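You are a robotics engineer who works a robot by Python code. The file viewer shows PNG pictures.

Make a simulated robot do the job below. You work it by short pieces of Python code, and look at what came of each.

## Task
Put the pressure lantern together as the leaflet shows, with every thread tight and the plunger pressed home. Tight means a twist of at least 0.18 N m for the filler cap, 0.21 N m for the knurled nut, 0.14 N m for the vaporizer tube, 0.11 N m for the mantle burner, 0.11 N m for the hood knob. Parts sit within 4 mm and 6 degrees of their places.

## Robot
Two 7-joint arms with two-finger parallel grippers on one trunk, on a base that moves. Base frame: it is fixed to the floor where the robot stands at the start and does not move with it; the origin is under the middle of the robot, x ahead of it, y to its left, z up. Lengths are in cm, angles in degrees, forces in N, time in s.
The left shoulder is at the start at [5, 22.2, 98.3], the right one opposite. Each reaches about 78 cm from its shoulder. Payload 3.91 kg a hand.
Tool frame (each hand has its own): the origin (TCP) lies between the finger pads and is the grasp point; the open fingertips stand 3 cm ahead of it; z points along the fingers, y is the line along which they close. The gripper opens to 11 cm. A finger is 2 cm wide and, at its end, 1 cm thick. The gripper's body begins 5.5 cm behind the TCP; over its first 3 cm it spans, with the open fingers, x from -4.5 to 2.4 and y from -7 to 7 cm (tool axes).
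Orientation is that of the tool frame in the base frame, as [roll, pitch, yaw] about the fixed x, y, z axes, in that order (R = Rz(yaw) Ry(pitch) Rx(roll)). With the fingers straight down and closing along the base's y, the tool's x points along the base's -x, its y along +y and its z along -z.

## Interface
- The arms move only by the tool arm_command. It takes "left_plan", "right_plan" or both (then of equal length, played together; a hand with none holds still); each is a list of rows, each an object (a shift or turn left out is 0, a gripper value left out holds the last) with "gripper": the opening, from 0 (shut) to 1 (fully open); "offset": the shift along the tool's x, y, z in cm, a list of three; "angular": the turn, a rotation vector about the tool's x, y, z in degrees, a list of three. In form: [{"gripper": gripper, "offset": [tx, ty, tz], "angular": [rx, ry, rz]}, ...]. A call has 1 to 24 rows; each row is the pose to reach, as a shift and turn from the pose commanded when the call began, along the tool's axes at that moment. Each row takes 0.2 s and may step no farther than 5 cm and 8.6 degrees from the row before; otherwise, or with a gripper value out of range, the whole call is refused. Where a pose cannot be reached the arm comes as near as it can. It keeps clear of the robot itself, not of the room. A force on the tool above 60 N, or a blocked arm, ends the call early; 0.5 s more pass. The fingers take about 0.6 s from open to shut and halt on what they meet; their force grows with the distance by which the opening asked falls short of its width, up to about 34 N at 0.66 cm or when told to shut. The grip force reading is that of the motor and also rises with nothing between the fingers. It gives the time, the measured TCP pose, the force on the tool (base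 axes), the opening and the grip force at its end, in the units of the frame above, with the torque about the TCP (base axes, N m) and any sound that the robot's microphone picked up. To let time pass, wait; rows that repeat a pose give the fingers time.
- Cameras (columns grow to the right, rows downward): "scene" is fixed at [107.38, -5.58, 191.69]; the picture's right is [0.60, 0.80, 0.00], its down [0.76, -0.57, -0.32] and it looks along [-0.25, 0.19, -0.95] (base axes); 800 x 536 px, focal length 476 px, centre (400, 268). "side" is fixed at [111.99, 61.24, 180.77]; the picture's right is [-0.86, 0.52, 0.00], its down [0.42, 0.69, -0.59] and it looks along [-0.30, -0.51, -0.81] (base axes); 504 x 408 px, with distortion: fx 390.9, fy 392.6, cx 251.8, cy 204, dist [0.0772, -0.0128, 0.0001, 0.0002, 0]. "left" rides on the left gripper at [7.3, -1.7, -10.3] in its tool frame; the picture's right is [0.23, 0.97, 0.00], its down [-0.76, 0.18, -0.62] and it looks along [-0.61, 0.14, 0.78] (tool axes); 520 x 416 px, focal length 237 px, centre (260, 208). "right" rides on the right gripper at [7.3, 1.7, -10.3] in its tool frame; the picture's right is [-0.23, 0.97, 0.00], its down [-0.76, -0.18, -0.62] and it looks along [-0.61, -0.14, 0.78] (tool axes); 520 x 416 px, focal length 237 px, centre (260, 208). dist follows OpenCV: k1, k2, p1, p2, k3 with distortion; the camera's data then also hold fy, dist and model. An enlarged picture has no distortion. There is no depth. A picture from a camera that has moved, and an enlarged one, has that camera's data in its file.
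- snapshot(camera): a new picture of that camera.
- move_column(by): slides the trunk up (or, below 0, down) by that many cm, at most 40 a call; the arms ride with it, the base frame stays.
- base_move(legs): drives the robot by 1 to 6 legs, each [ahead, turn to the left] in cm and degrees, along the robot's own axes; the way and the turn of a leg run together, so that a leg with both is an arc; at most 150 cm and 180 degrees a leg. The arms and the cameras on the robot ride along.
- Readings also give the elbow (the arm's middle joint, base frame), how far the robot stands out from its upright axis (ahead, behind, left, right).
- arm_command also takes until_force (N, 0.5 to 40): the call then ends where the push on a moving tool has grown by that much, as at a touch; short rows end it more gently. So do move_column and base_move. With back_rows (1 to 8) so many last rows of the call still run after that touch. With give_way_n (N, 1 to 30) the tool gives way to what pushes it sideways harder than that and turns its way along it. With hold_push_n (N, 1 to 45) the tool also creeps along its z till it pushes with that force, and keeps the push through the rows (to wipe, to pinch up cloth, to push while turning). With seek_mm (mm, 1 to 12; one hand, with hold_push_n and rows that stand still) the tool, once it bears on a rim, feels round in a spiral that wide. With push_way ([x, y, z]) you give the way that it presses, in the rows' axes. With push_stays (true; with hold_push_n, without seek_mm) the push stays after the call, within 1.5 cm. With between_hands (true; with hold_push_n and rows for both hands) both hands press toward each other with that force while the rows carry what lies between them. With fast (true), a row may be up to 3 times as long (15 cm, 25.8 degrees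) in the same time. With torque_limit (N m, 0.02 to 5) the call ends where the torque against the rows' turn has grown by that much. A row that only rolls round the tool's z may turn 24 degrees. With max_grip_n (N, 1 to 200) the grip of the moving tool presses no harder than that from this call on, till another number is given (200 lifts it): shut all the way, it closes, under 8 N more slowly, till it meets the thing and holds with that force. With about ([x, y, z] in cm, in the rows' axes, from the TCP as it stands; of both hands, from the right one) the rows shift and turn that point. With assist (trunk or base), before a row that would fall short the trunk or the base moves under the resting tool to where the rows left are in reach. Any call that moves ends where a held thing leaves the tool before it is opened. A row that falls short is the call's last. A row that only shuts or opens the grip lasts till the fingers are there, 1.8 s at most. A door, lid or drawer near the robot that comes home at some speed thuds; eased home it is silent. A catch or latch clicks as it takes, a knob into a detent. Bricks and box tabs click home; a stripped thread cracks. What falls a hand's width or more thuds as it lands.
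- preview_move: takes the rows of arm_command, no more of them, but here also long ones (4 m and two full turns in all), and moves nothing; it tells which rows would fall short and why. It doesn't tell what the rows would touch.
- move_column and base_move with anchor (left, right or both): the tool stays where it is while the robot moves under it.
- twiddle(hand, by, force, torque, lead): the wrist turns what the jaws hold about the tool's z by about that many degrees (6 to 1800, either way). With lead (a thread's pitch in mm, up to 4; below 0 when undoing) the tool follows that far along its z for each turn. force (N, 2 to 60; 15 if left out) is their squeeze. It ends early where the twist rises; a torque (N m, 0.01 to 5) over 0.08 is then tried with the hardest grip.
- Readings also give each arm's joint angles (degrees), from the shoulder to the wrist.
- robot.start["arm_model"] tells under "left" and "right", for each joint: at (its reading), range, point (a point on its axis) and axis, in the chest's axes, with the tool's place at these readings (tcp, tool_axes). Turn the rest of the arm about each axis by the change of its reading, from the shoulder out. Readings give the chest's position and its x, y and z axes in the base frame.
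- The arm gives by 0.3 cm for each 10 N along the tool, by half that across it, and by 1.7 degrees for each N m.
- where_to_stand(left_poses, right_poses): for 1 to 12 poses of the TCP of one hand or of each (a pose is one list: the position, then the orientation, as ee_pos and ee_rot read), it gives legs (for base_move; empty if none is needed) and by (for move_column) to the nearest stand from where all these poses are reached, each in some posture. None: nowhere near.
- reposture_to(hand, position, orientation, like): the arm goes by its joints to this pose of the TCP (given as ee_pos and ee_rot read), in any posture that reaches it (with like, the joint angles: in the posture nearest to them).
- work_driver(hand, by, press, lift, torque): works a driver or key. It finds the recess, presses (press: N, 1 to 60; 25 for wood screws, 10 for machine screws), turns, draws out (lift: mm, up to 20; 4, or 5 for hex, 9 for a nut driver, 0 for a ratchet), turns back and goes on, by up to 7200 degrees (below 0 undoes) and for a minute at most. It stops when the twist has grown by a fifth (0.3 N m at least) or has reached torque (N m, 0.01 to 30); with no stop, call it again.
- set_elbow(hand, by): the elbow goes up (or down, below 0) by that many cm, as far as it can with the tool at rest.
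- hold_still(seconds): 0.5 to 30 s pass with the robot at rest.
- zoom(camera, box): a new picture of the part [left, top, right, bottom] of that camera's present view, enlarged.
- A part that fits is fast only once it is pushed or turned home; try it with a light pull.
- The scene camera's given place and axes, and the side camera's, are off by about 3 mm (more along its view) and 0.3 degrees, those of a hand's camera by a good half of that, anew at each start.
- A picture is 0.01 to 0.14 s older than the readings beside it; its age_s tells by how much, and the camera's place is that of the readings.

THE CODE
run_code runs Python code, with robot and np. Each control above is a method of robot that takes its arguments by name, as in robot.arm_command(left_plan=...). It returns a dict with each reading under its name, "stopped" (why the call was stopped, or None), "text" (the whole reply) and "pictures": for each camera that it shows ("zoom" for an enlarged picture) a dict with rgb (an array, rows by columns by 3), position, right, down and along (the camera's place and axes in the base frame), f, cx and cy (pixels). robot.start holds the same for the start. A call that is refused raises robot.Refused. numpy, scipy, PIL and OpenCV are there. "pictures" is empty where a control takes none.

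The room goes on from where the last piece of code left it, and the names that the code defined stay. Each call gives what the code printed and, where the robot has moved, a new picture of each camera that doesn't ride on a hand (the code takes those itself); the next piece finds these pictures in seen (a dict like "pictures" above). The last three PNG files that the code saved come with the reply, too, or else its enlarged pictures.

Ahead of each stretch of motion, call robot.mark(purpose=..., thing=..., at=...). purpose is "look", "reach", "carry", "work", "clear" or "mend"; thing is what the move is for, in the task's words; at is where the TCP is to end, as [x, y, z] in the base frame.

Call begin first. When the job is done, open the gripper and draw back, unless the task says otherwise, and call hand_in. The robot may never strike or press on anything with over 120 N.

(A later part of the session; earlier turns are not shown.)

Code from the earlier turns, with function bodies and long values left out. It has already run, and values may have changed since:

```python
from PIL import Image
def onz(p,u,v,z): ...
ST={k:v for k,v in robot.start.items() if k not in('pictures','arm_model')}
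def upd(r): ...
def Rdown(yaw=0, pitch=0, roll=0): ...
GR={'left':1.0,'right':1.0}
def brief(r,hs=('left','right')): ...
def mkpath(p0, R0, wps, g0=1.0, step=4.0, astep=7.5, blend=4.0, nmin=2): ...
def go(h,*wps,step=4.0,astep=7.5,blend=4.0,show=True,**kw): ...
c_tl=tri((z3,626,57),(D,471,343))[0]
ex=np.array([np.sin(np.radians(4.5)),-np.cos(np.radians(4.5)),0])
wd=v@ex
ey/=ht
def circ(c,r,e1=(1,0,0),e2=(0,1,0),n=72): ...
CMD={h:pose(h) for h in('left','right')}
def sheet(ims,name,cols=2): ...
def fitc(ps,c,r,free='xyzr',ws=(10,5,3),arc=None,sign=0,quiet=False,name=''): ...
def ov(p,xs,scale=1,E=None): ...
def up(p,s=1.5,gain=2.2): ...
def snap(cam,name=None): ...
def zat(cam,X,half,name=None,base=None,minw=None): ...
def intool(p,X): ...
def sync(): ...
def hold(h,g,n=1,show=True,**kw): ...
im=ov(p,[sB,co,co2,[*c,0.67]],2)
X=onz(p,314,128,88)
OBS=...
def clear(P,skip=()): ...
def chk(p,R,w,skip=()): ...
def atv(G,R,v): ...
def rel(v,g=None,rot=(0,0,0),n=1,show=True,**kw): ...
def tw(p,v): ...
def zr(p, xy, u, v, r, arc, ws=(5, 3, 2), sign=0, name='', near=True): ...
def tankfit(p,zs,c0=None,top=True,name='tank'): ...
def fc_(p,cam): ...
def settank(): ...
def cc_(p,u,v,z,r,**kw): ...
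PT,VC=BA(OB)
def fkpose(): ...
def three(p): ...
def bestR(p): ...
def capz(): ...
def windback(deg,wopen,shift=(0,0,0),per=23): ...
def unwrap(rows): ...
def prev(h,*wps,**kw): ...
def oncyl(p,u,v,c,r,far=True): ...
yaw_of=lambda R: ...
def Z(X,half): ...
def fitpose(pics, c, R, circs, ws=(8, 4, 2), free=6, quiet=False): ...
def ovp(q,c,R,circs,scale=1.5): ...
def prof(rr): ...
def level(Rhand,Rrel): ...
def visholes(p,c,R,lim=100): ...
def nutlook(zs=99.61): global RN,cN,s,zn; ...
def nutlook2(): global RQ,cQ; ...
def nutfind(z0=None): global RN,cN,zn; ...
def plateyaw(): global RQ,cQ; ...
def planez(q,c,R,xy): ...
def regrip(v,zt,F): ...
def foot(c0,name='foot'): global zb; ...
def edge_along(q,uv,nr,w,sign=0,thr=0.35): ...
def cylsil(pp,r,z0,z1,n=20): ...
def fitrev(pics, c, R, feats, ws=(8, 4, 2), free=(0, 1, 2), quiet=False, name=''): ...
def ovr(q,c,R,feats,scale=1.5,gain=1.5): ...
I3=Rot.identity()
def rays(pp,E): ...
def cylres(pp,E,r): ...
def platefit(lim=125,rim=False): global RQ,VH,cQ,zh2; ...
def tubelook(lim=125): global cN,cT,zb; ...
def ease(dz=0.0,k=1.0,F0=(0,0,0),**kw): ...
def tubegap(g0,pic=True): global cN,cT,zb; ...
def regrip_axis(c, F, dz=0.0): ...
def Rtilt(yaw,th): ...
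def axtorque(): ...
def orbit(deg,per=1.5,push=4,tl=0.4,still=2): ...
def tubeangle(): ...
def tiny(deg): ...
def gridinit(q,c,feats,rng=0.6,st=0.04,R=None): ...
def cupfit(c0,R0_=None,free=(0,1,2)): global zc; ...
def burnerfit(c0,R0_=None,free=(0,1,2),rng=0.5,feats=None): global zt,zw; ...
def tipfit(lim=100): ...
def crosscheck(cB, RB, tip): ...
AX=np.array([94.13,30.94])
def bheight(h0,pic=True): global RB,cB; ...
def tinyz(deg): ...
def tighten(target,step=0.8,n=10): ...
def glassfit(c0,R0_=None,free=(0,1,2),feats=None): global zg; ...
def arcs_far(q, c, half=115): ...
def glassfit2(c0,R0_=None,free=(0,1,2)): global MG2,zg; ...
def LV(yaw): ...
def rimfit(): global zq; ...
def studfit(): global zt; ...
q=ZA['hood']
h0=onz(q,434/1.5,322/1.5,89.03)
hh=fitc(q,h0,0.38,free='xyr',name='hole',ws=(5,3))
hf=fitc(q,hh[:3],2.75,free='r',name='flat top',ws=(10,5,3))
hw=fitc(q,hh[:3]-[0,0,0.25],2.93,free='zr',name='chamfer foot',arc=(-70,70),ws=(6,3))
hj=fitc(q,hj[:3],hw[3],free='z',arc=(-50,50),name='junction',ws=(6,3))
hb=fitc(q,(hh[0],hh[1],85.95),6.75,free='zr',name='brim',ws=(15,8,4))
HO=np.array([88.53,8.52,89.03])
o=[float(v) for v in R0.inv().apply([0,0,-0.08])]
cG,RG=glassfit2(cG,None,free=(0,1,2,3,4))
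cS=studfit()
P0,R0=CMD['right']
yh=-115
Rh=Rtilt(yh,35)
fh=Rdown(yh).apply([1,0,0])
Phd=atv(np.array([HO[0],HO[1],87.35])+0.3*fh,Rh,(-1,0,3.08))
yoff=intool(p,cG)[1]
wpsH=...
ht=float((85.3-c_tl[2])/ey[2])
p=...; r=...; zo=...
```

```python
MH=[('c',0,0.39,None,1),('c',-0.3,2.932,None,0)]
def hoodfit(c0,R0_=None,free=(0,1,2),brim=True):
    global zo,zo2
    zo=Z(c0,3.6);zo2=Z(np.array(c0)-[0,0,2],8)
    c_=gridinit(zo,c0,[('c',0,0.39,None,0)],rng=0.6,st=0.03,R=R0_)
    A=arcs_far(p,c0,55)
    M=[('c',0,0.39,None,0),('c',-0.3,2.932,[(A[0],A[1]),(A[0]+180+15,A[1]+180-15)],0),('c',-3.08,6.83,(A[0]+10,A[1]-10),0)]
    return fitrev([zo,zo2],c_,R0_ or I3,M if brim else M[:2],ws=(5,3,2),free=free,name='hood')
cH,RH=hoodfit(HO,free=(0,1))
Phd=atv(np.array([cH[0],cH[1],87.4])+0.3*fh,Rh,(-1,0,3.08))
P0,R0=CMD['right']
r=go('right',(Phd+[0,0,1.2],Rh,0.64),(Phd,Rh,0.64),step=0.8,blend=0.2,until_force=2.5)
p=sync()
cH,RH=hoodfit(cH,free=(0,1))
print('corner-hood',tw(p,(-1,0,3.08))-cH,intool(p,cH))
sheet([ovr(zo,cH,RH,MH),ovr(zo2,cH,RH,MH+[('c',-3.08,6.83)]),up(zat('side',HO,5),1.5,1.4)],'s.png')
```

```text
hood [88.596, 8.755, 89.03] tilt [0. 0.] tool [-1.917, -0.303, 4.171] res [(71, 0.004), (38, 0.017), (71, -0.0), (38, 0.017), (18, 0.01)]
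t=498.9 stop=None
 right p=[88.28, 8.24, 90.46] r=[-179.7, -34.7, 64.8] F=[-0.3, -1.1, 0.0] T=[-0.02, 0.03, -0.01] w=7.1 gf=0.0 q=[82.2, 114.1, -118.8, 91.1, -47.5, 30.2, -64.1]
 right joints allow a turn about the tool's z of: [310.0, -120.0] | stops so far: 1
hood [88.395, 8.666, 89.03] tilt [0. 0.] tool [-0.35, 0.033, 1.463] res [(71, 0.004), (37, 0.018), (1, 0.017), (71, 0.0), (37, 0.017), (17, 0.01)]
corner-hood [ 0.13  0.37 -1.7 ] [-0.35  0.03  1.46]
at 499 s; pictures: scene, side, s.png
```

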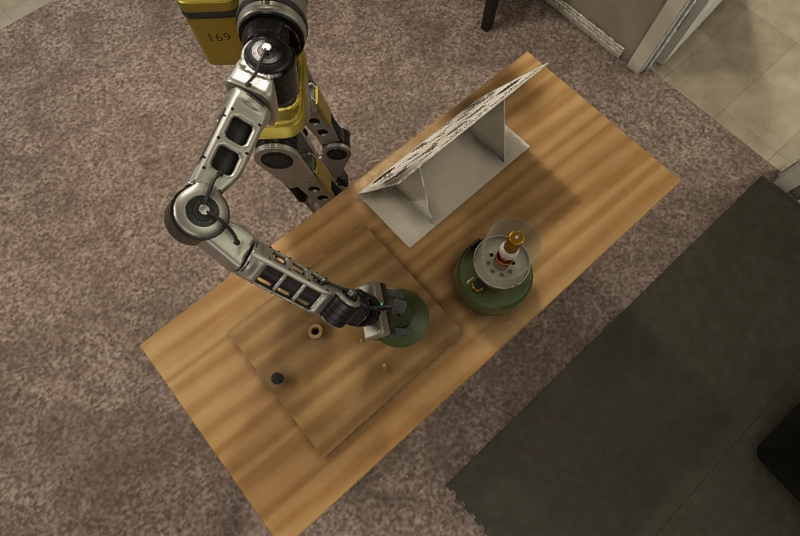

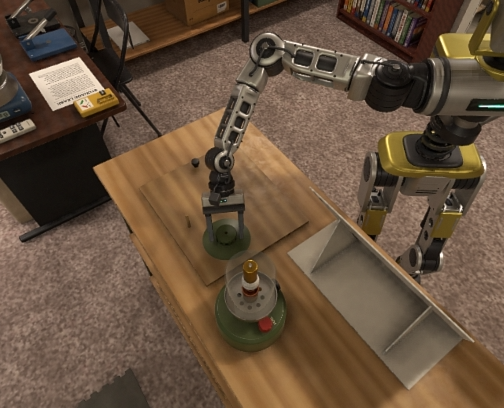

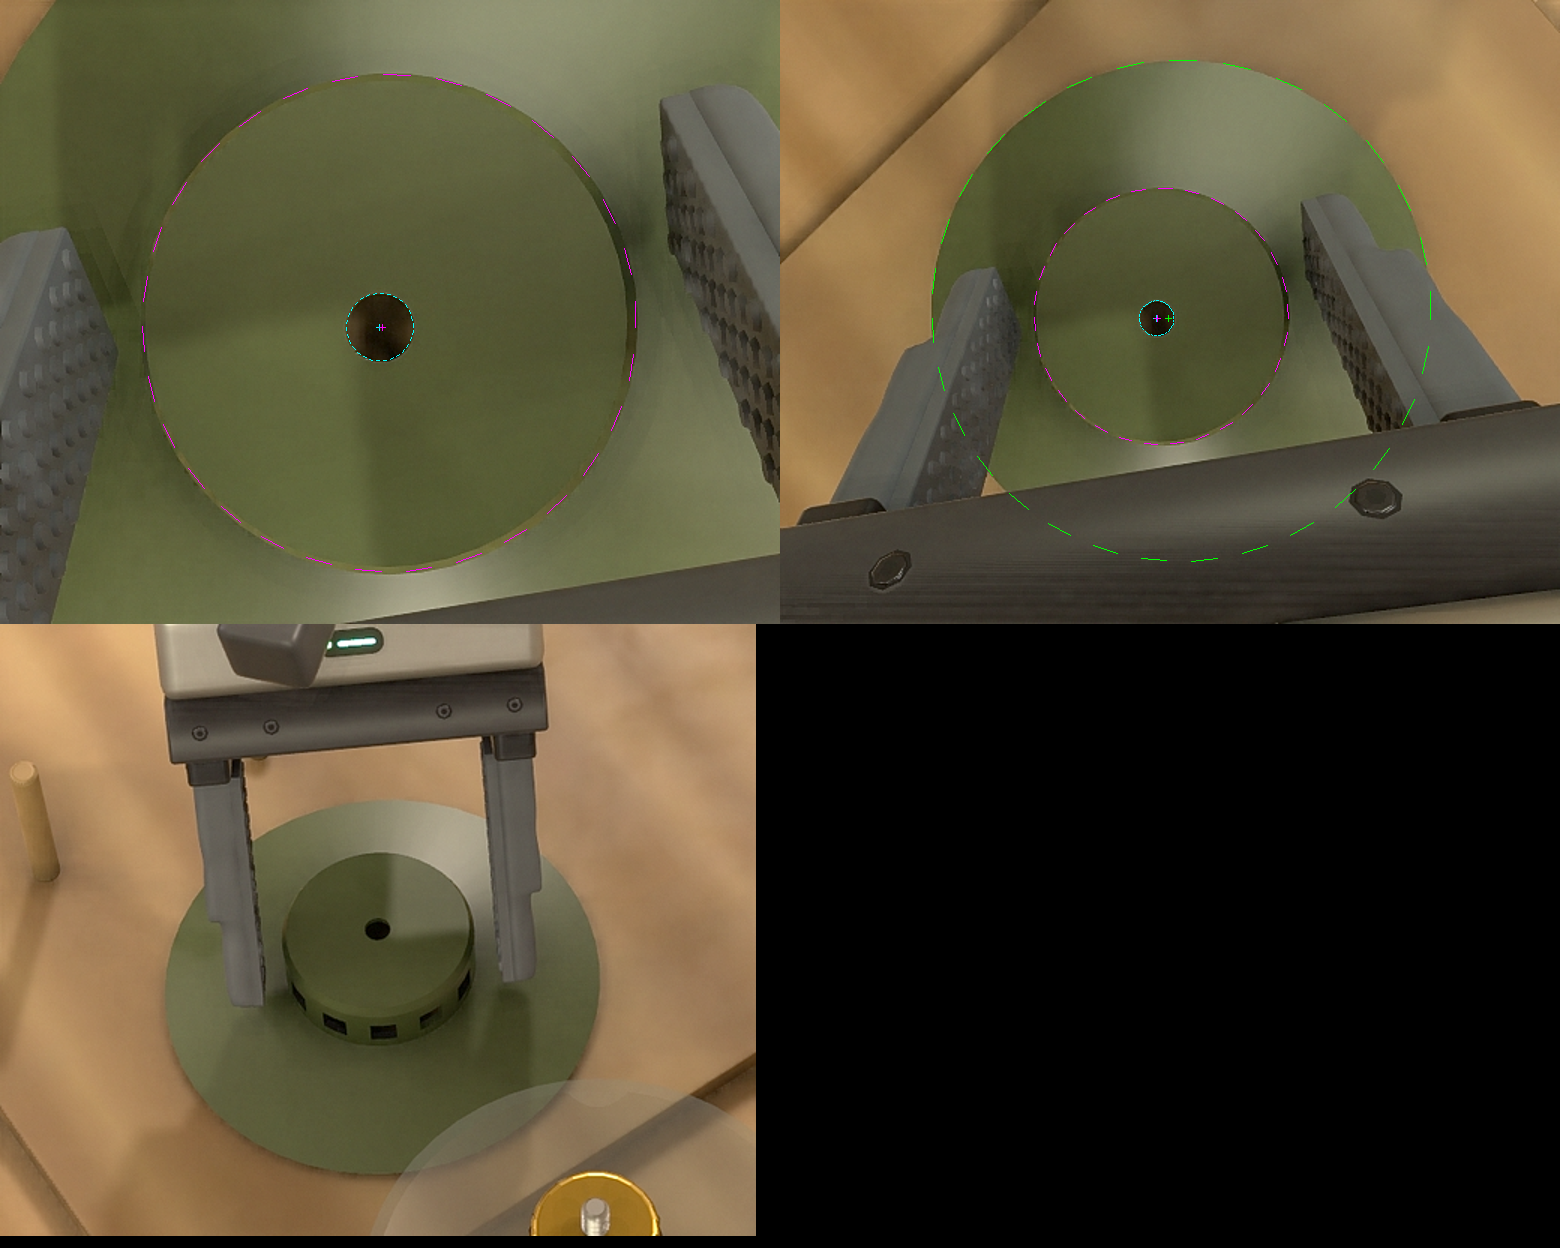

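```python
r=hold('right',0.0,max_grip_n=18)
p=sync()
cH,RH=hoodfit(cH,free=(0,1,2))
HH=intool(p,cH);RrelH=p['Rt'].inv()
robot.mark(purpose='carry',thing='hood',at=[93.9,30.6,113.7])
P0,R0=CMD['right']
for k in('hood','brim'): del OBS[k]
AX=np.array([94.1,30.95])
Rl=level(Rtilt(-122,35),RrelH)
wpsD=[(P0+[0,0,5],R0),(atv((89.5,12,112),R0,HH),R0),(atv((AX[0]-2,AX[1]-9,118.5),Rl,HH),Rl),(atv((*AX,118.2),Rl,HH),Rl),(atv((*AX,114.0),Rl,HH),Rl)]
heldH=HH+RrelH.apply(np.vstack([circ((0,0,-3.13),6.87,n=48),circ((0,0,-2.6),5,n=36),circ((0,0,-2.05),2.9,n=24)]))
for P_,R_,g_ in mkpath(P0,R0,wpsD,0,blend=2.5): print(P_.round(1),clear(P_+R_.apply(heldH)))
if prev('right',*wpsD,blend=2.5) and 5.6<ST['right_gripper_width']<6.1:
    r=go('right',*wpsD[:4],blend=2.5)
    print(ST['right_elbow'])
    p=snap('right')
    cH,RH=hoodfit(tw(p,HH),p['Rt']*RrelH,free=(0,1,2,3,4))
    sheet([up(p,1.5,1.5),ovr(zo,cH,RH,MH),up(zat('side',(*AX,112),8),1.5,1.4)],'s.png')
```

```text
t=499.9 stop=None
 right p=[88.27, 8.23, 90.46] r=[-179.7, -34.7, 64.8] F=[0.3, 0.6, 0.4] T=[-0.01, 0.03, 0.02] w=5.73 gf=16.5 q=[82.2, 114.1, -118.8, 91.1, -47.5, 30.2, -64.1]
 right joints allow a turn about the tool's z of: [310.0, -120.0] | stops so far: 1
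hood [88.381, 8.666, 89.121] tilt [0. 0.] tool [-0.298, 0.014, 1.389] res [(71, 0.002), (38, 0.003), (2, -0.014), (71, 0.001), (38, 0.002), (18, -0.03)]
[88.1  8.2 92.4] (np.float64(4.580031822544512), 'peg')
[88.2  8.4 96.2] (np.float64(4.7035355258955), 'peg')
[ 88.4   9.  100. ] (np.float64(6.546430770208934), 'peg')
[ 88.7   9.7 103.8] (np.float64(7.973831664258466), 'pump')
[ 88.9  10.4 107.6] (np.float64(8.441800426386841), 'glasson')
[ 89.1  11.2 111.4] (np.float64(7.674030816498155), 'glasson')
[ 89.7  13.1 114.3] (np.float64(5.685918068091001), 'glasson')
[ 90.5  16.3 116.4] (np.float64(3.5714596655796718), 'glasson')
[ 91.3  19.5 118.5] (np.float64(3.185156997980256), 'burneron')
[ 92.1  22.9 119.7] (np.float64(2.347031866996906), 'studon')
[ 92.9  26.6 119.6] (np.float64(2.846407935324168), 'studon')
[ 93.7  29.9 119. ] (np.float64(3.3693070343303906), 'studon')
[ 93.8  30.5 116.7] (np.float64(1.5562083548450252), 'burneron')
[ 93.8  30.5 115.3] (np.float64(0.918439868021043), 'burneron')
14 rows: every row is in reach
t=503.0 stop=None
 right p=[93.74, 30.4, 119.36] r=[-179.8, -34.7, 57.8] F=[0.3, 0.5, -2.0] T=[0.02, 0.01, 0.01] w=5.74 gf=17.1 q=[55.9, 79.1, -24.2, 86.8, -98.8, 86.8, -0.2]
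 right joints allow a turn about the tool's z of: [170.0, -170.0] | stops so far: 1
[73.01, 1.05, 120.11]
hood [94.017, 30.669, 118.041] tilt [0.34 0.1 ] tool [-0.294, 0.021, 1.39] res [(71, -0.008), (35, 0.001), (1, -0.009), (71, -0.001), (34, 0.001), (18, -0.001)]
at 503 s; pictures: scene, side, s.png
```

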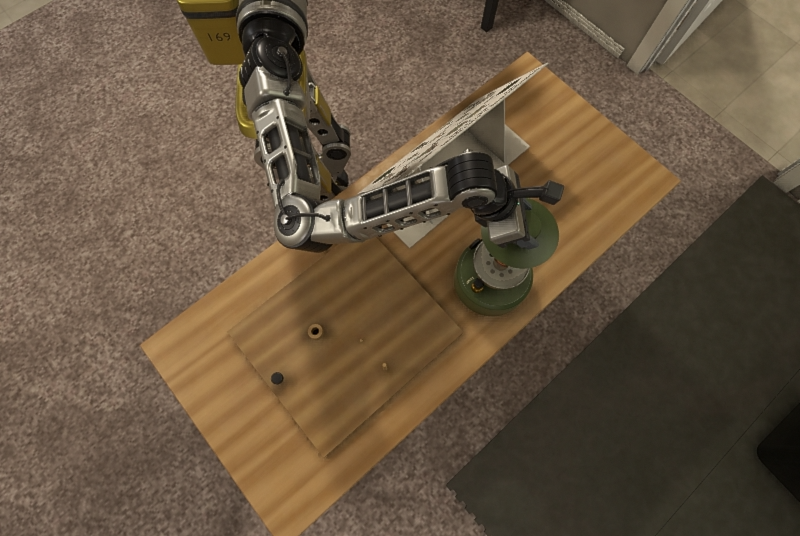

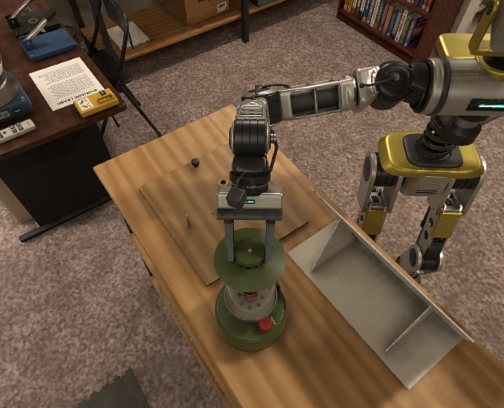

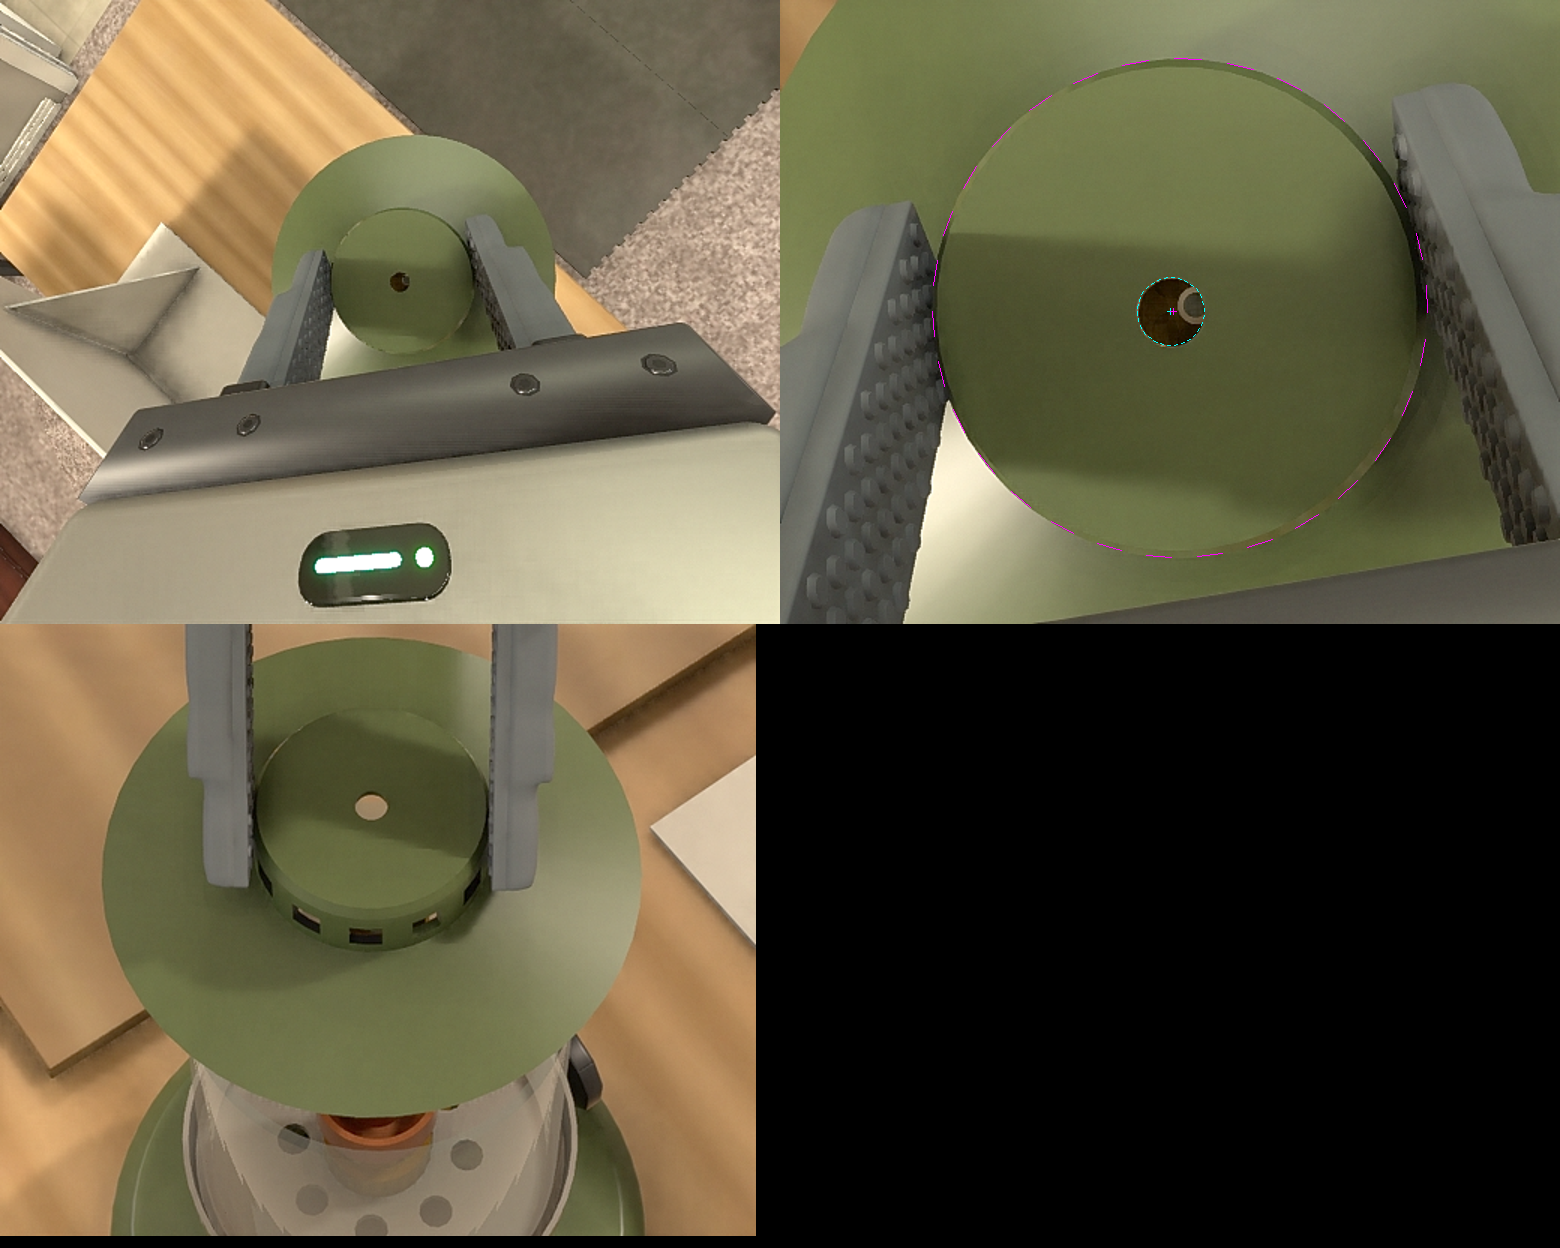

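```python
import inspect
r=go('right',wpsD[4],step=2.0,until_force=4)
p=sync()
cH,RH=hoodfit(tw(p,HH),p['Rt']*RrelH,free=(0,1,2,3,4))
print(cH,RH.as_rotvec(degrees=True),intool(p,cH))
```

```text
t=505.1 stop=None
 right p=[93.91, 30.4, 115.46] r=[-179.8, -34.7, 57.9] F=[0.1, -0.3, -1.1] T=[-0.02, 0.02, 0.0] w=5.74 gf=16.2 q=[46.7, 83.7, -25.9, 89.2, -94.9, 76.2, 0.2]
 right joints allow a turn about the tool's z of: [170.0, -170.0] | stops so far: 1
hood [94.138, 30.774, 114.012] tilt [0.39 0.15] tool [-0.293, 0.019, 1.39] res [(71, -0.004), (34, 0.003), (1, -0.009), (71, -0.001), (36, 0.0), (18, -0.001)]
[ 94.14  30.77 114.01] [-0.18  0.38 -7.06] [-0.29  0.02  1.39]
at 505 s; pictures: scene, side, 1031_zoom.png, 1032_zoom.png
```

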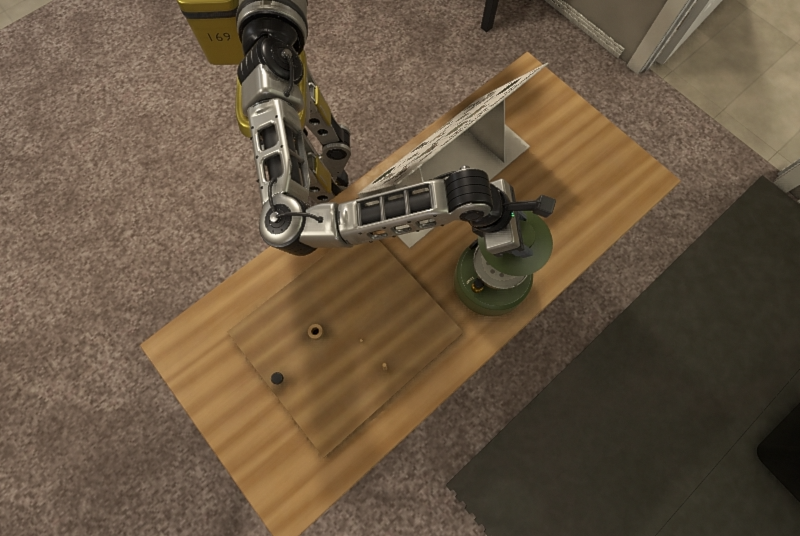

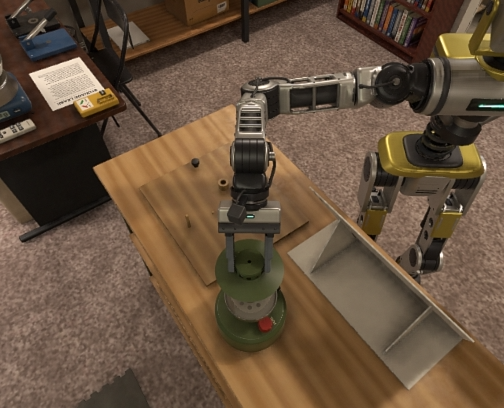

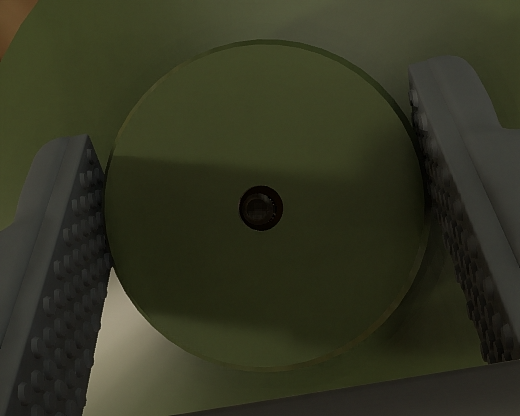

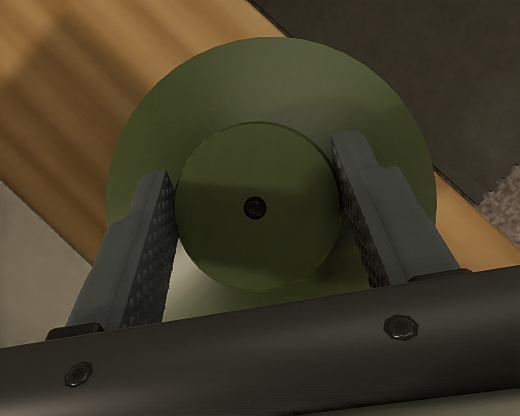

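```python
zs=Z(cH,1.2)
print(p['position'])
cs=gridinit(zs,(*AX,112.93),[('c',0,0.202,None,0)],rng=0.25,st=0.01)
cs,_=fitrev(zs,cs,I3,[('c',0,0.202,None,0)],ws=(5,3,2),free=(0,1),name='stud')
ch2,_=fitrev(zs,cH,I3,[('c',0,0.39,None,0)],ws=(5,3,2),free=(0,1),name='hole')
q2=dict(zs);q2['rgb']=np.array(up(zs,1,4))
ov(q2,[[*cs,0.202],[*ch2,0.39],[*AX,112.93,0.202]],1.5).save('a.png')
up(zs,1.5,4).save('b.png')
```

```text
[ 95.17  29.73 127.96]
stud [94.08, 30.813, 112.93] tilt [0. 0.] tool [-0.909, -0.049, 2.28] res [(71, -0.0)]
hole [94.141, 30.766, 114.012] tilt [0. 0.] tool [-0.297, 0.025, 1.387] res [(71, -0.004)]
at 505 s; pictures: a.png, b.png
```

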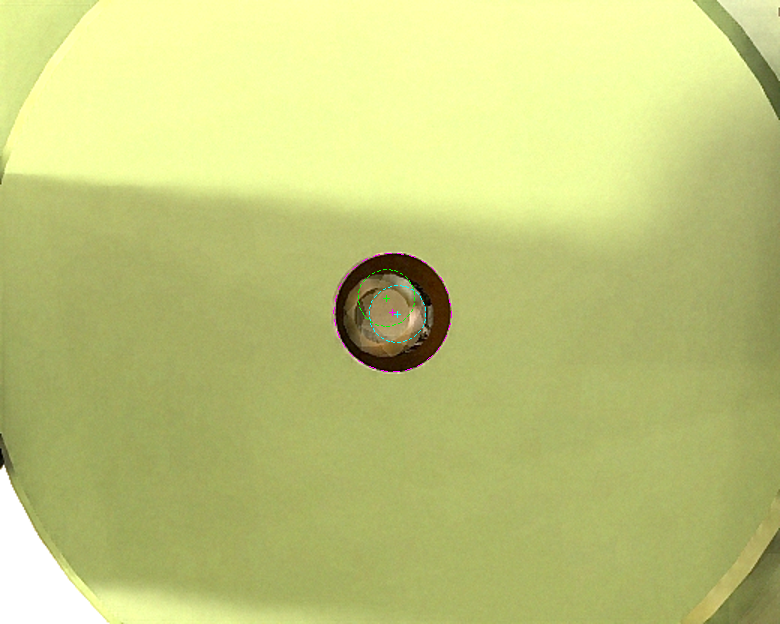

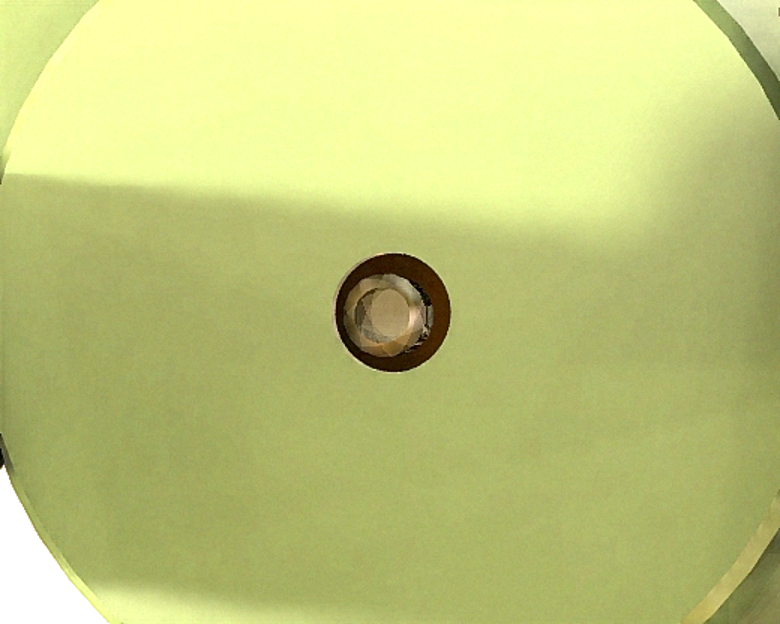

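```python
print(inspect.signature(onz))
X=onz(zs,(385/1.5,315/1.5),112.93);print(X)
cs,_=fitrev(zs,X,I3,[('c',0,0.202,None,0),('c',-0.1,0.29,None,0)],ws=(2,1.5),free=(0,1),name='stud')
q2=dict(zs);q2['rgb']=np.array(up(zs,1,4))
im=ov(q2,[[*cs,0.202],[cs[0],cs[1],cs[2]-0.1,0.29],[*ch2,0.39]],4);im.crop((1040-300,832-300,1040+300,832+300)).save('a.png')
```

```text
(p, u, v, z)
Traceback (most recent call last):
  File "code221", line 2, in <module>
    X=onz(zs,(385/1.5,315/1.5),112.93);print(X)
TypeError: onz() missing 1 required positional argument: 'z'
at 505 s; pictures: none, as the robot has not moved
```

```python
X=onz(zs,385/1.5,315/1.5,112.93);print(X)
cs,_=fitrev(zs,X,I3,[('c',0,0.202,None,0),('c',-0.1,0.29,None,0)],ws=(2,1.5),free=(0,1),name='stud')
q2=dict(zs);q2['rgb']=np.array(up(zs,1,4))
im=ov(q2,[[*cs,0.202],[cs[0],cs[1],cs[2]-0.1,0.29],[*ch2,0.39]],4);im.crop((1040-300,832-300,1040+300,832+300)).save('a.png')
```

```text
[ 94.01  30.87 112.93]
stud [93.998, 30.882, 112.93] tilt [0. 0.] tool [-0.897, -0.155, 2.288] res [(65, -0.001), (71, 0.004)]
at 505 s; pictures: a.png
```

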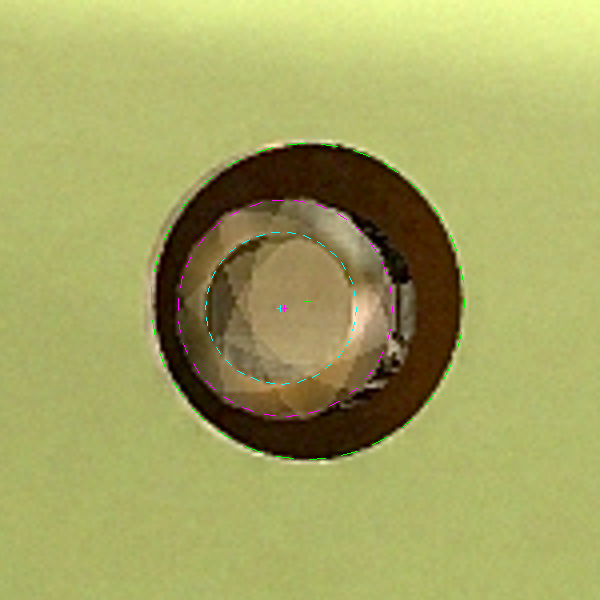

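```python
def hs(zst=112.93):
    global zs,cH,RH,cs,ch2
    cH,RH=hoodfit(tw(p,HH),p['Rt']*RrelH,free=(0,1,2,3,4))
    zs=Z(cH,1.2)
    M=[('c',0,0.202,None,0),('c',-0.1,0.29,None,0)]
    c_=gridinit(zs,cs,M,rng=0.15,st=0.01)
    cs,_=fitrev(zs,c_,I3,M,ws=(2,1.5),free=(0,1),name='stud')
    ch2,_=fitrev(zs,cH,I3,[('c',0,0.39,None,0)],ws=(5,3,2),free=(0,1),name='hole')
    q2=dict(zs);q2['rgb']=np.array(up(zs,1,4))
    im=ov(q2,[[*cs,0.202],[cs[0],cs[1],cs[2]-0.1,0.29],[*ch2,0.39]],4);im.crop((1040-300,832-300,1040+300,832+300)).save('a.png')
    print('stud-hole',(cs-ch2).round(3))
d=np.array([(cs-ch2)[0]*0.5,(cs-ch2)[1]*0.5,-0.65])
r=rel(p['Rt'].inv().apply(d),n=2,until_force=3)
p=sync();hs()
```

```text
t=505.9 stop=None
 right p=[94.02, 30.4, 114.67] r=[-179.8, -34.7, 57.9] F=[0.2, -0.8, -1.1] T=[0.02, 0.02, 0.03] w=5.74 gf=16.3 q=[45.6, 84.1, -26.3, 89.4, -94.6, 74.6, 0.2]
 right joints allow a turn about the tool's z of: [170.0, -170.0] | stops so far: 1
hood [94.307, 30.907, 113.479] tilt [0.32 0.23] tool [-0.289, 0.017, 1.382] res [(71, -0.0), (37, -0.001), (1, -0.011), (71, -0.001), (36, -0.0), (18, -0.001)]
stud [94.103, 30.972, 112.93] tilt [0. 0.] tool [-0.646, -0.189, 1.803] res [(71, -0.001), (63, 0.004)]
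hole [94.31, 30.9, 113.479] tilt [0. 0.] tool [-0.292, 0.023, 1.38] res [(71, -0.002)]
stud-hole [-0.21  0.07 -0.55]
at 506 s; pictures: scene, side, a.png
```

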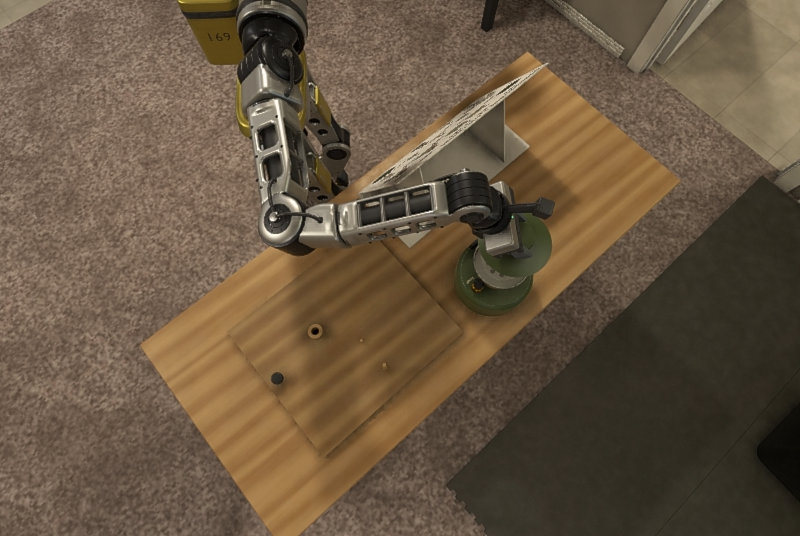

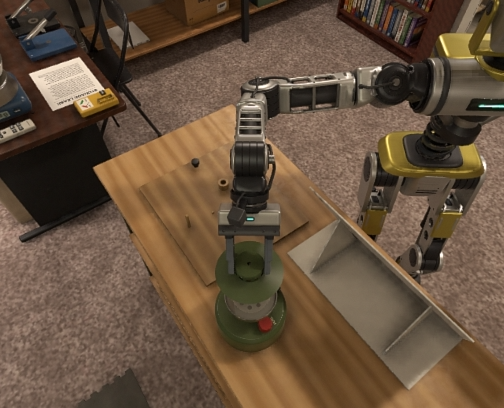

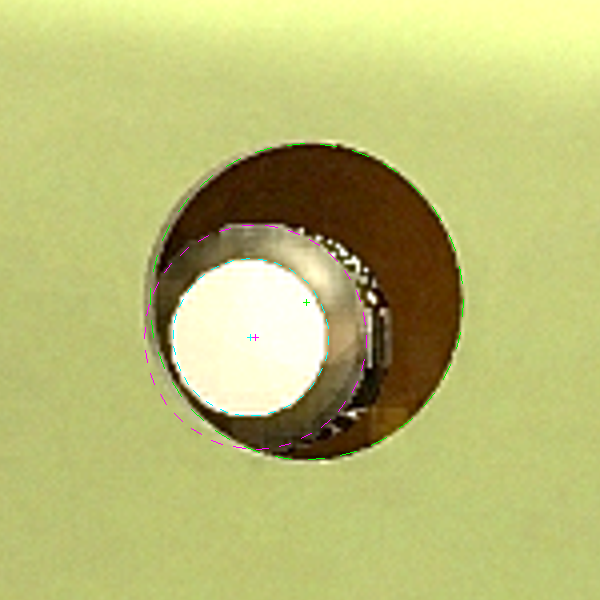

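```python
print(p['tcp'])
d=np.array([(cs-ch2)[0],(cs-ch2)[1],-0.1])
r=rel(p['Rt'].inv().apply(d),n=1)
p=sync();print(p['tcp']);hs()
```

```text
[ 94.    30.45 114.78]
t=506.3 stop=None
 right p=[93.75, 30.6, 114.59] r=[-179.9, -34.8, 57.9] F=[0.2, -0.2, -0.9] T=[-0.01, 0.01, 0.0] w=5.74 gf=16.9 q=[45.0, 84.6, -26.5, 90.2, -94.4, 73.9, 0.9]
 right joints allow a turn about the tool's z of: [170.0, -170.0] | stops so far: 1
[ 93.66  30.46 114.5 ]
hood [93.971, 30.925, 113.197] tilt [0.35 0.12] tool [-0.29, 0.02, 1.385] res [(71, -0.001), (36, 0.002), (1, -0.012), (71, -0.001), (37, 0.002), (18, -0.004)]
stud [94.039, 30.89, 112.93] tilt [0. 0.] tool [-0.438, 0.097, 1.608] res [(71, -0.001), (66, 0.003)]
hole [93.973, 30.92, 113.197] tilt [0. 0.] tool [-0.293, 0.024, 1.383] res [(71, -0.002)]
stud-hole [ 0.07 -0.03 -0.27]
at 506 s; pictures: scene, side, a.png
```

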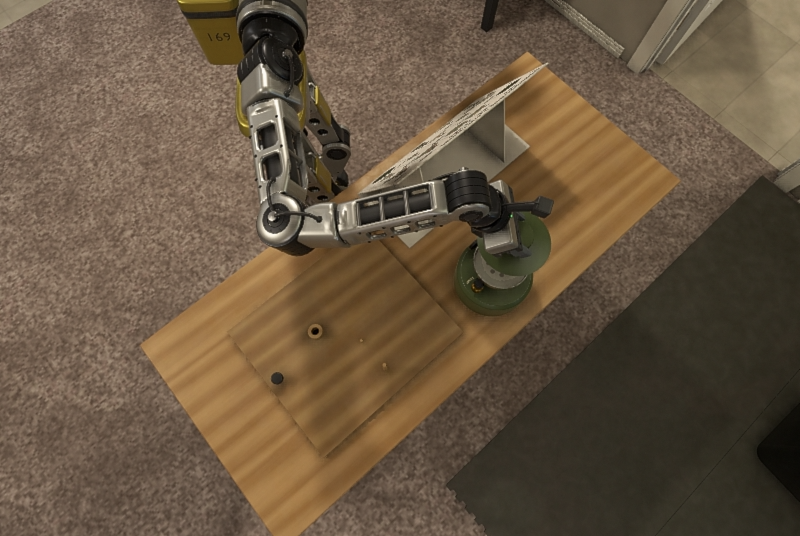

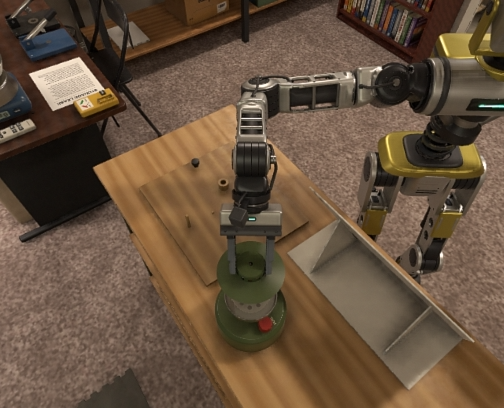

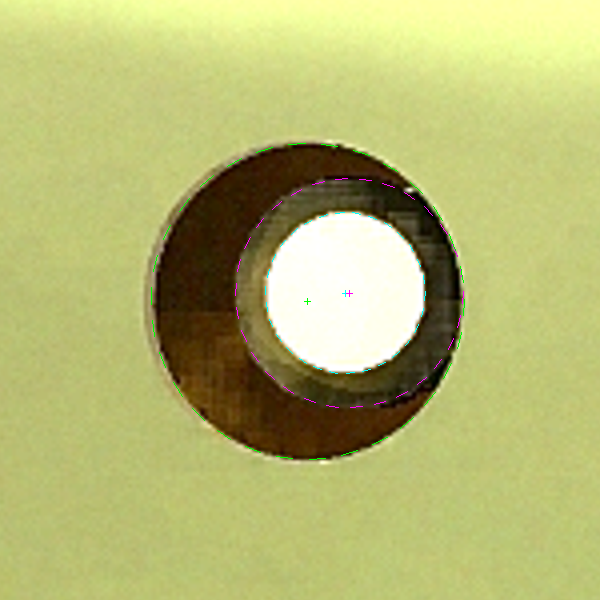

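```python
Ri=p['Rt'].inv()
rows=[{'offset':[float(v) for v in Ri.apply([0.04,-0.015,-0.15*(k+1)])]} for k in range(10)]
r=upd(robot.arm_command(right_plan=rows,until_force=3.0));brief(r,('right',));print(r['text'].split('\n')[:3])
p=sync();print(p['tcp']);hs()
```

```text
t=507.7 stop=stopped in row 5 (right hand): the force on the tool changed by as much as was asked; the commanded pose now lies on the row's line, as far along as the tool got
 right p=[93.71, 30.61, 114.13] r=[-179.9, -34.7, 57.9] F=[1.2, -2.2, -1.3] T=[-0.03, -0.03, 0.02] w=5.74 gf=16.7 q=[44.5, 84.7, -26.7, 90.4, -94.4, 73.2, 1.0]
 right joints allow a turn about the tool's z of: [170.0, -170.0] | stops so far: 1 | stopped in row 5 (right hand): the force on the tool changed by as much as was asked; the commanded pose now lies on the row's line, as far along as the tool got
['time: 507.7', 'left_ee_pos: [19.31, 72.02, 138.92]', 'left_ee_rot: [179.9, 50.1, -109.0]']
[ 93.74  30.55 114.04]
hood [94.048, 31.009, 112.746] tilt [0.37 0.19] tool [-0.286, 0.017, 1.378] res [(71, 0.001), (36, -0.0), (1, -0.013), (70, 0.0), (37, 0.0), (18, -0.002)]
stud [94.09, 30.919, 112.93] tilt [0. 0.] tool [-0.224, 0.1, 1.197] res [(71, -0.003), (71, 0.005)]
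hole [94.046, 31.009, 112.746] tilt [0. 0.] tool [-0.287, 0.015, 1.378] res [(71, 0.004)]
stud-hole [ 0.04 -0.09  0.18]
at 508 s; pictures: scene, side, a.png
```

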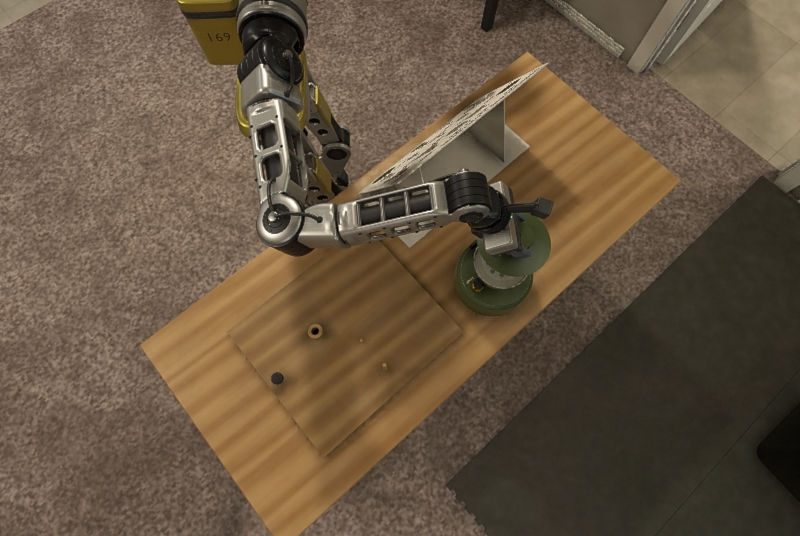

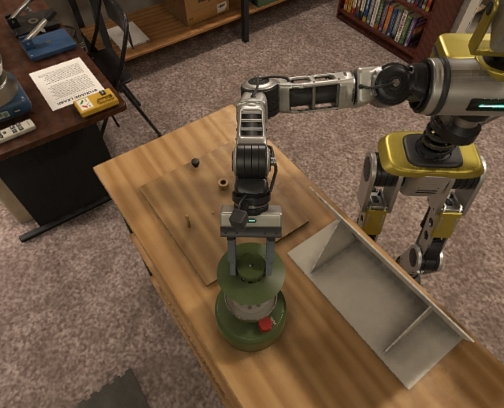

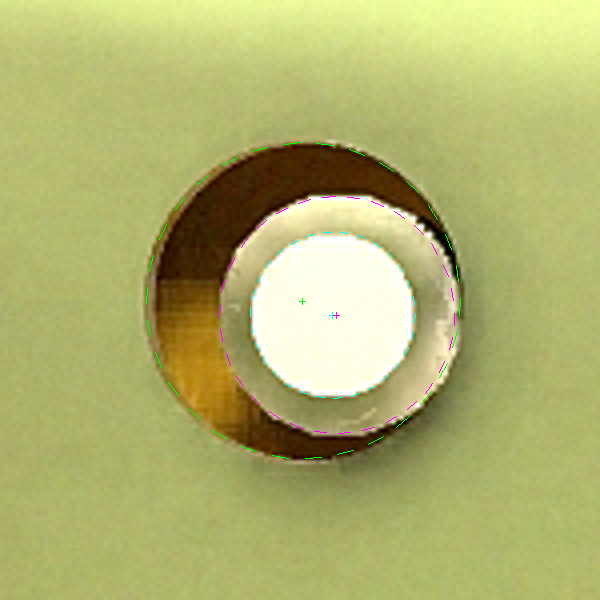

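```python
Ri=p['Rt'].inv()
rows=[{'offset':[float(v) for v in Ri.apply([0.05,-0.1,-0.12*(k+1)])]} for k in range(9)]
r=upd(robot.arm_command(right_plan=rows,until_force=3.5));brief(r,('right',))
p=sync();print(p['tcp']);hs()
```

```text
t=509.5 stop=stopped in row 6 (right hand): the force on the tool changed by as much as was asked; the commanded pose now lies on the row's line, as far along as the tool got
 right p=[93.82, 30.47, 113.78] r=[-179.8, -34.8, 57.9] F=[-0.2, -0.6, 0.7] T=[0.0, 0.0, -0.01] w=5.74 gf=16.5 q=[43.6, 85.4, -27.0, 90.6, -93.7, 72.0, 0.9]
 right joints allow a turn about the tool's z of: [170.0, -170.0] | stops so far: 1 | stopped in row 6 (right hand): the force on the tool changed by as much as was asked; the commanded pose now lies on the row's line, as far along as the tool got
[ 93.69  30.43 113.75]
hood [93.987, 30.903, 112.454] tilt [0.24 0.37] tool [-0.283, 0.008, 1.38] res [(71, -0.003), (34, 0.0), (1, -0.006), (71, -0.011), (36, 0.005), (17, -0.001)]
stud [94.081, 30.868, 112.93] tilt [0. 0.] tool [0.006, 0.105, 1.001] res [(71, -0.003), (69, 0.005)]
hole [93.982, 30.893, 112.454] tilt [0. 0.] tool [-0.292, 0.009, 1.373] res [(71, 0.001)]
stud-hole [ 0.1  -0.03  0.48]
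at 509 s; pictures: scene, side, a.png
```

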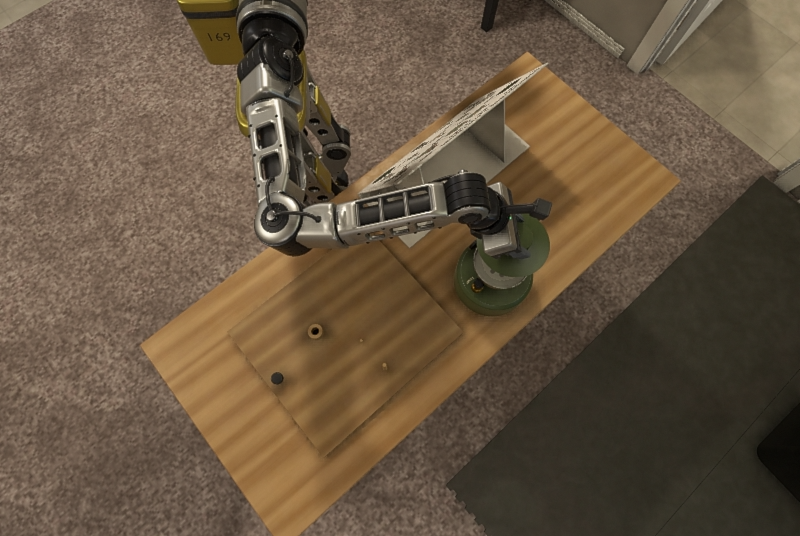

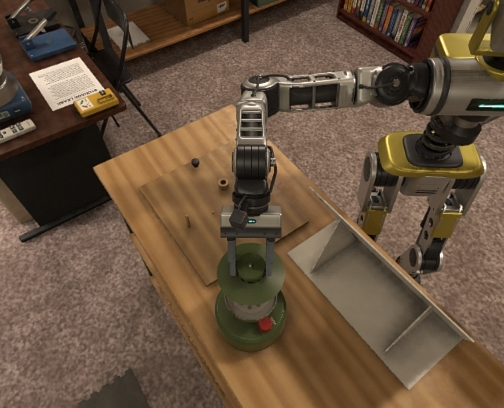

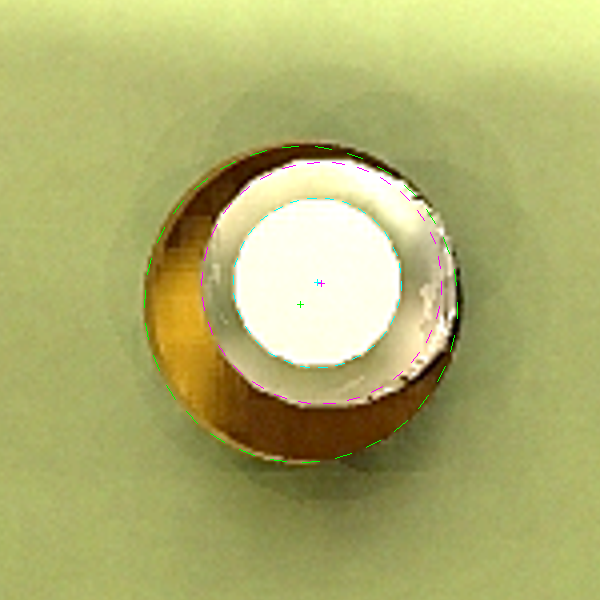

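```python
Ri=p['Rt'].inv()
rows=[{'offset':[float(v) for v in Ri.apply([0.07,-0.02,-0.08*(k+1)])]} for k in range(7)]
r=upd(robot.arm_command(right_plan=rows,until_force=4.0));brief(r,('right',))
p=sync();print(p['tcp']);hs()
```

```text
t=510.8 stop=stopped in row 4 (right hand): the force on the tool changed by as much as was asked; the commanded pose now lies on the row's line, as far along as the tool got
 right p=[93.87, 30.52, 113.87] r=[-179.8, -34.7, 57.9] F=[-0.1, 0.0, 0.9] T=[-0.01, 0.0, 0.0] w=5.74 gf=16.1 q=[44.0, 84.8, -26.9, 90.1, -94.1, 72.5, 0.6]
 right joints allow a turn about the tool's z of: [170.0, -170.0] | stops so far: 1 | stopped in row 4 (right hand): the force on the tool changed by as much as was asked; the commanded pose now lies on the row's line, as far along as the tool got
[ 93.73  30.51 113.76]
hood [94.03, 30.979, 112.462] tilt [0.3  0.34] tool [-0.284, 0.013, 1.382] res [(71, 0.0), (35, -0.0), (1, -0.01), (71, -0.001), (36, -0.0), (18, -0.002)]
stud [93.96, 30.92, 112.93] tilt [0. 0.] tool [-0.088, -0.015, 0.948] res [(71, -0.003), (70, 0.005)]
hole [94.029, 30.972, 112.462] tilt [0. 0.] tool [-0.29, 0.016, 1.379] res [(71, 0.004)]
stud-hole [-0.07 -0.05  0.47]
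at 511 s; pictures: scene, side, a.png
```

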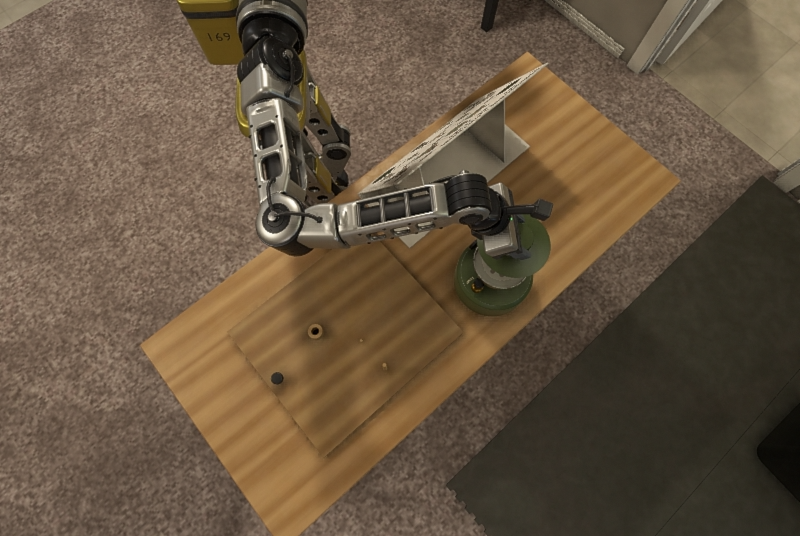

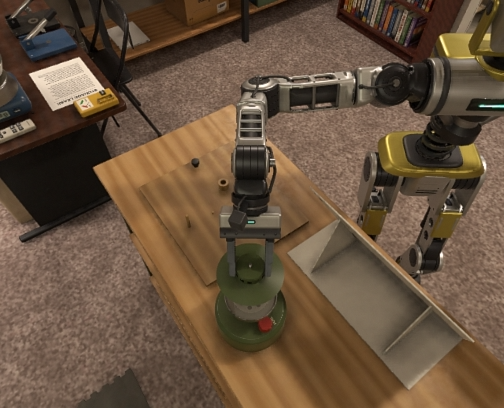

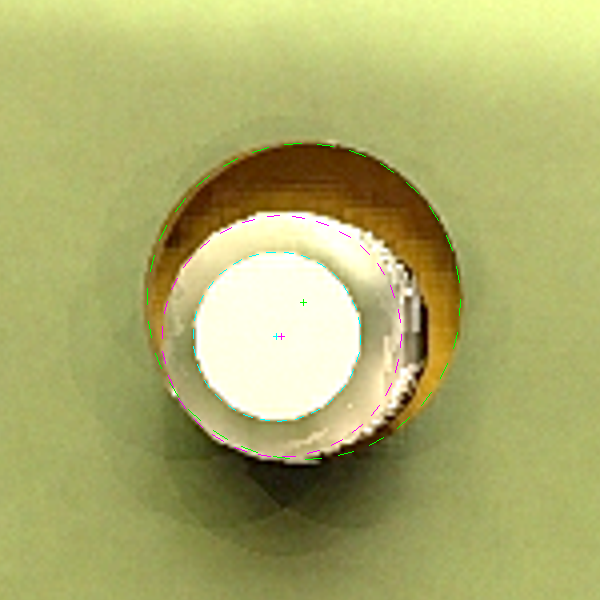

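```python
print(list(OBS.keys()) if isinstance(OBS,dict) else type(OBS))
z1=zat('scene',(83.74,-20.39,87.2),3.0);z2=zat('side',(83.74,-20.39,87.2),4.0)
print(PT['knob'])
Image.fromarray(np.hstack([np.array(up(z1,1,2).resize((600,402))),np.array(up(z2,1,2).resize((497,402)))])).save('a.png')
```

```text
['knob', 'plunger', 'tank', 'stem', 'pump', 'valve', 'capon', 'collar', 'plate', 'nutp', 'tubeon', 'footon', 'leaf0', 'leaf1', 'leaf2', 'leaf3', 'leaf4', 'leaf5', 'leaf6', 'leaf7', 'leaf8', 'leaf9', 'leaf10', 'leaf11', 'leaf12', 'leaf13', 'leaf14', 'leaf15', 'leaf16', 'cupon', 'burneron', 'studon', 'glasson', 'peg']
[ 83.74 -20.39  88.15]
at 511 s; pictures: a.png
```

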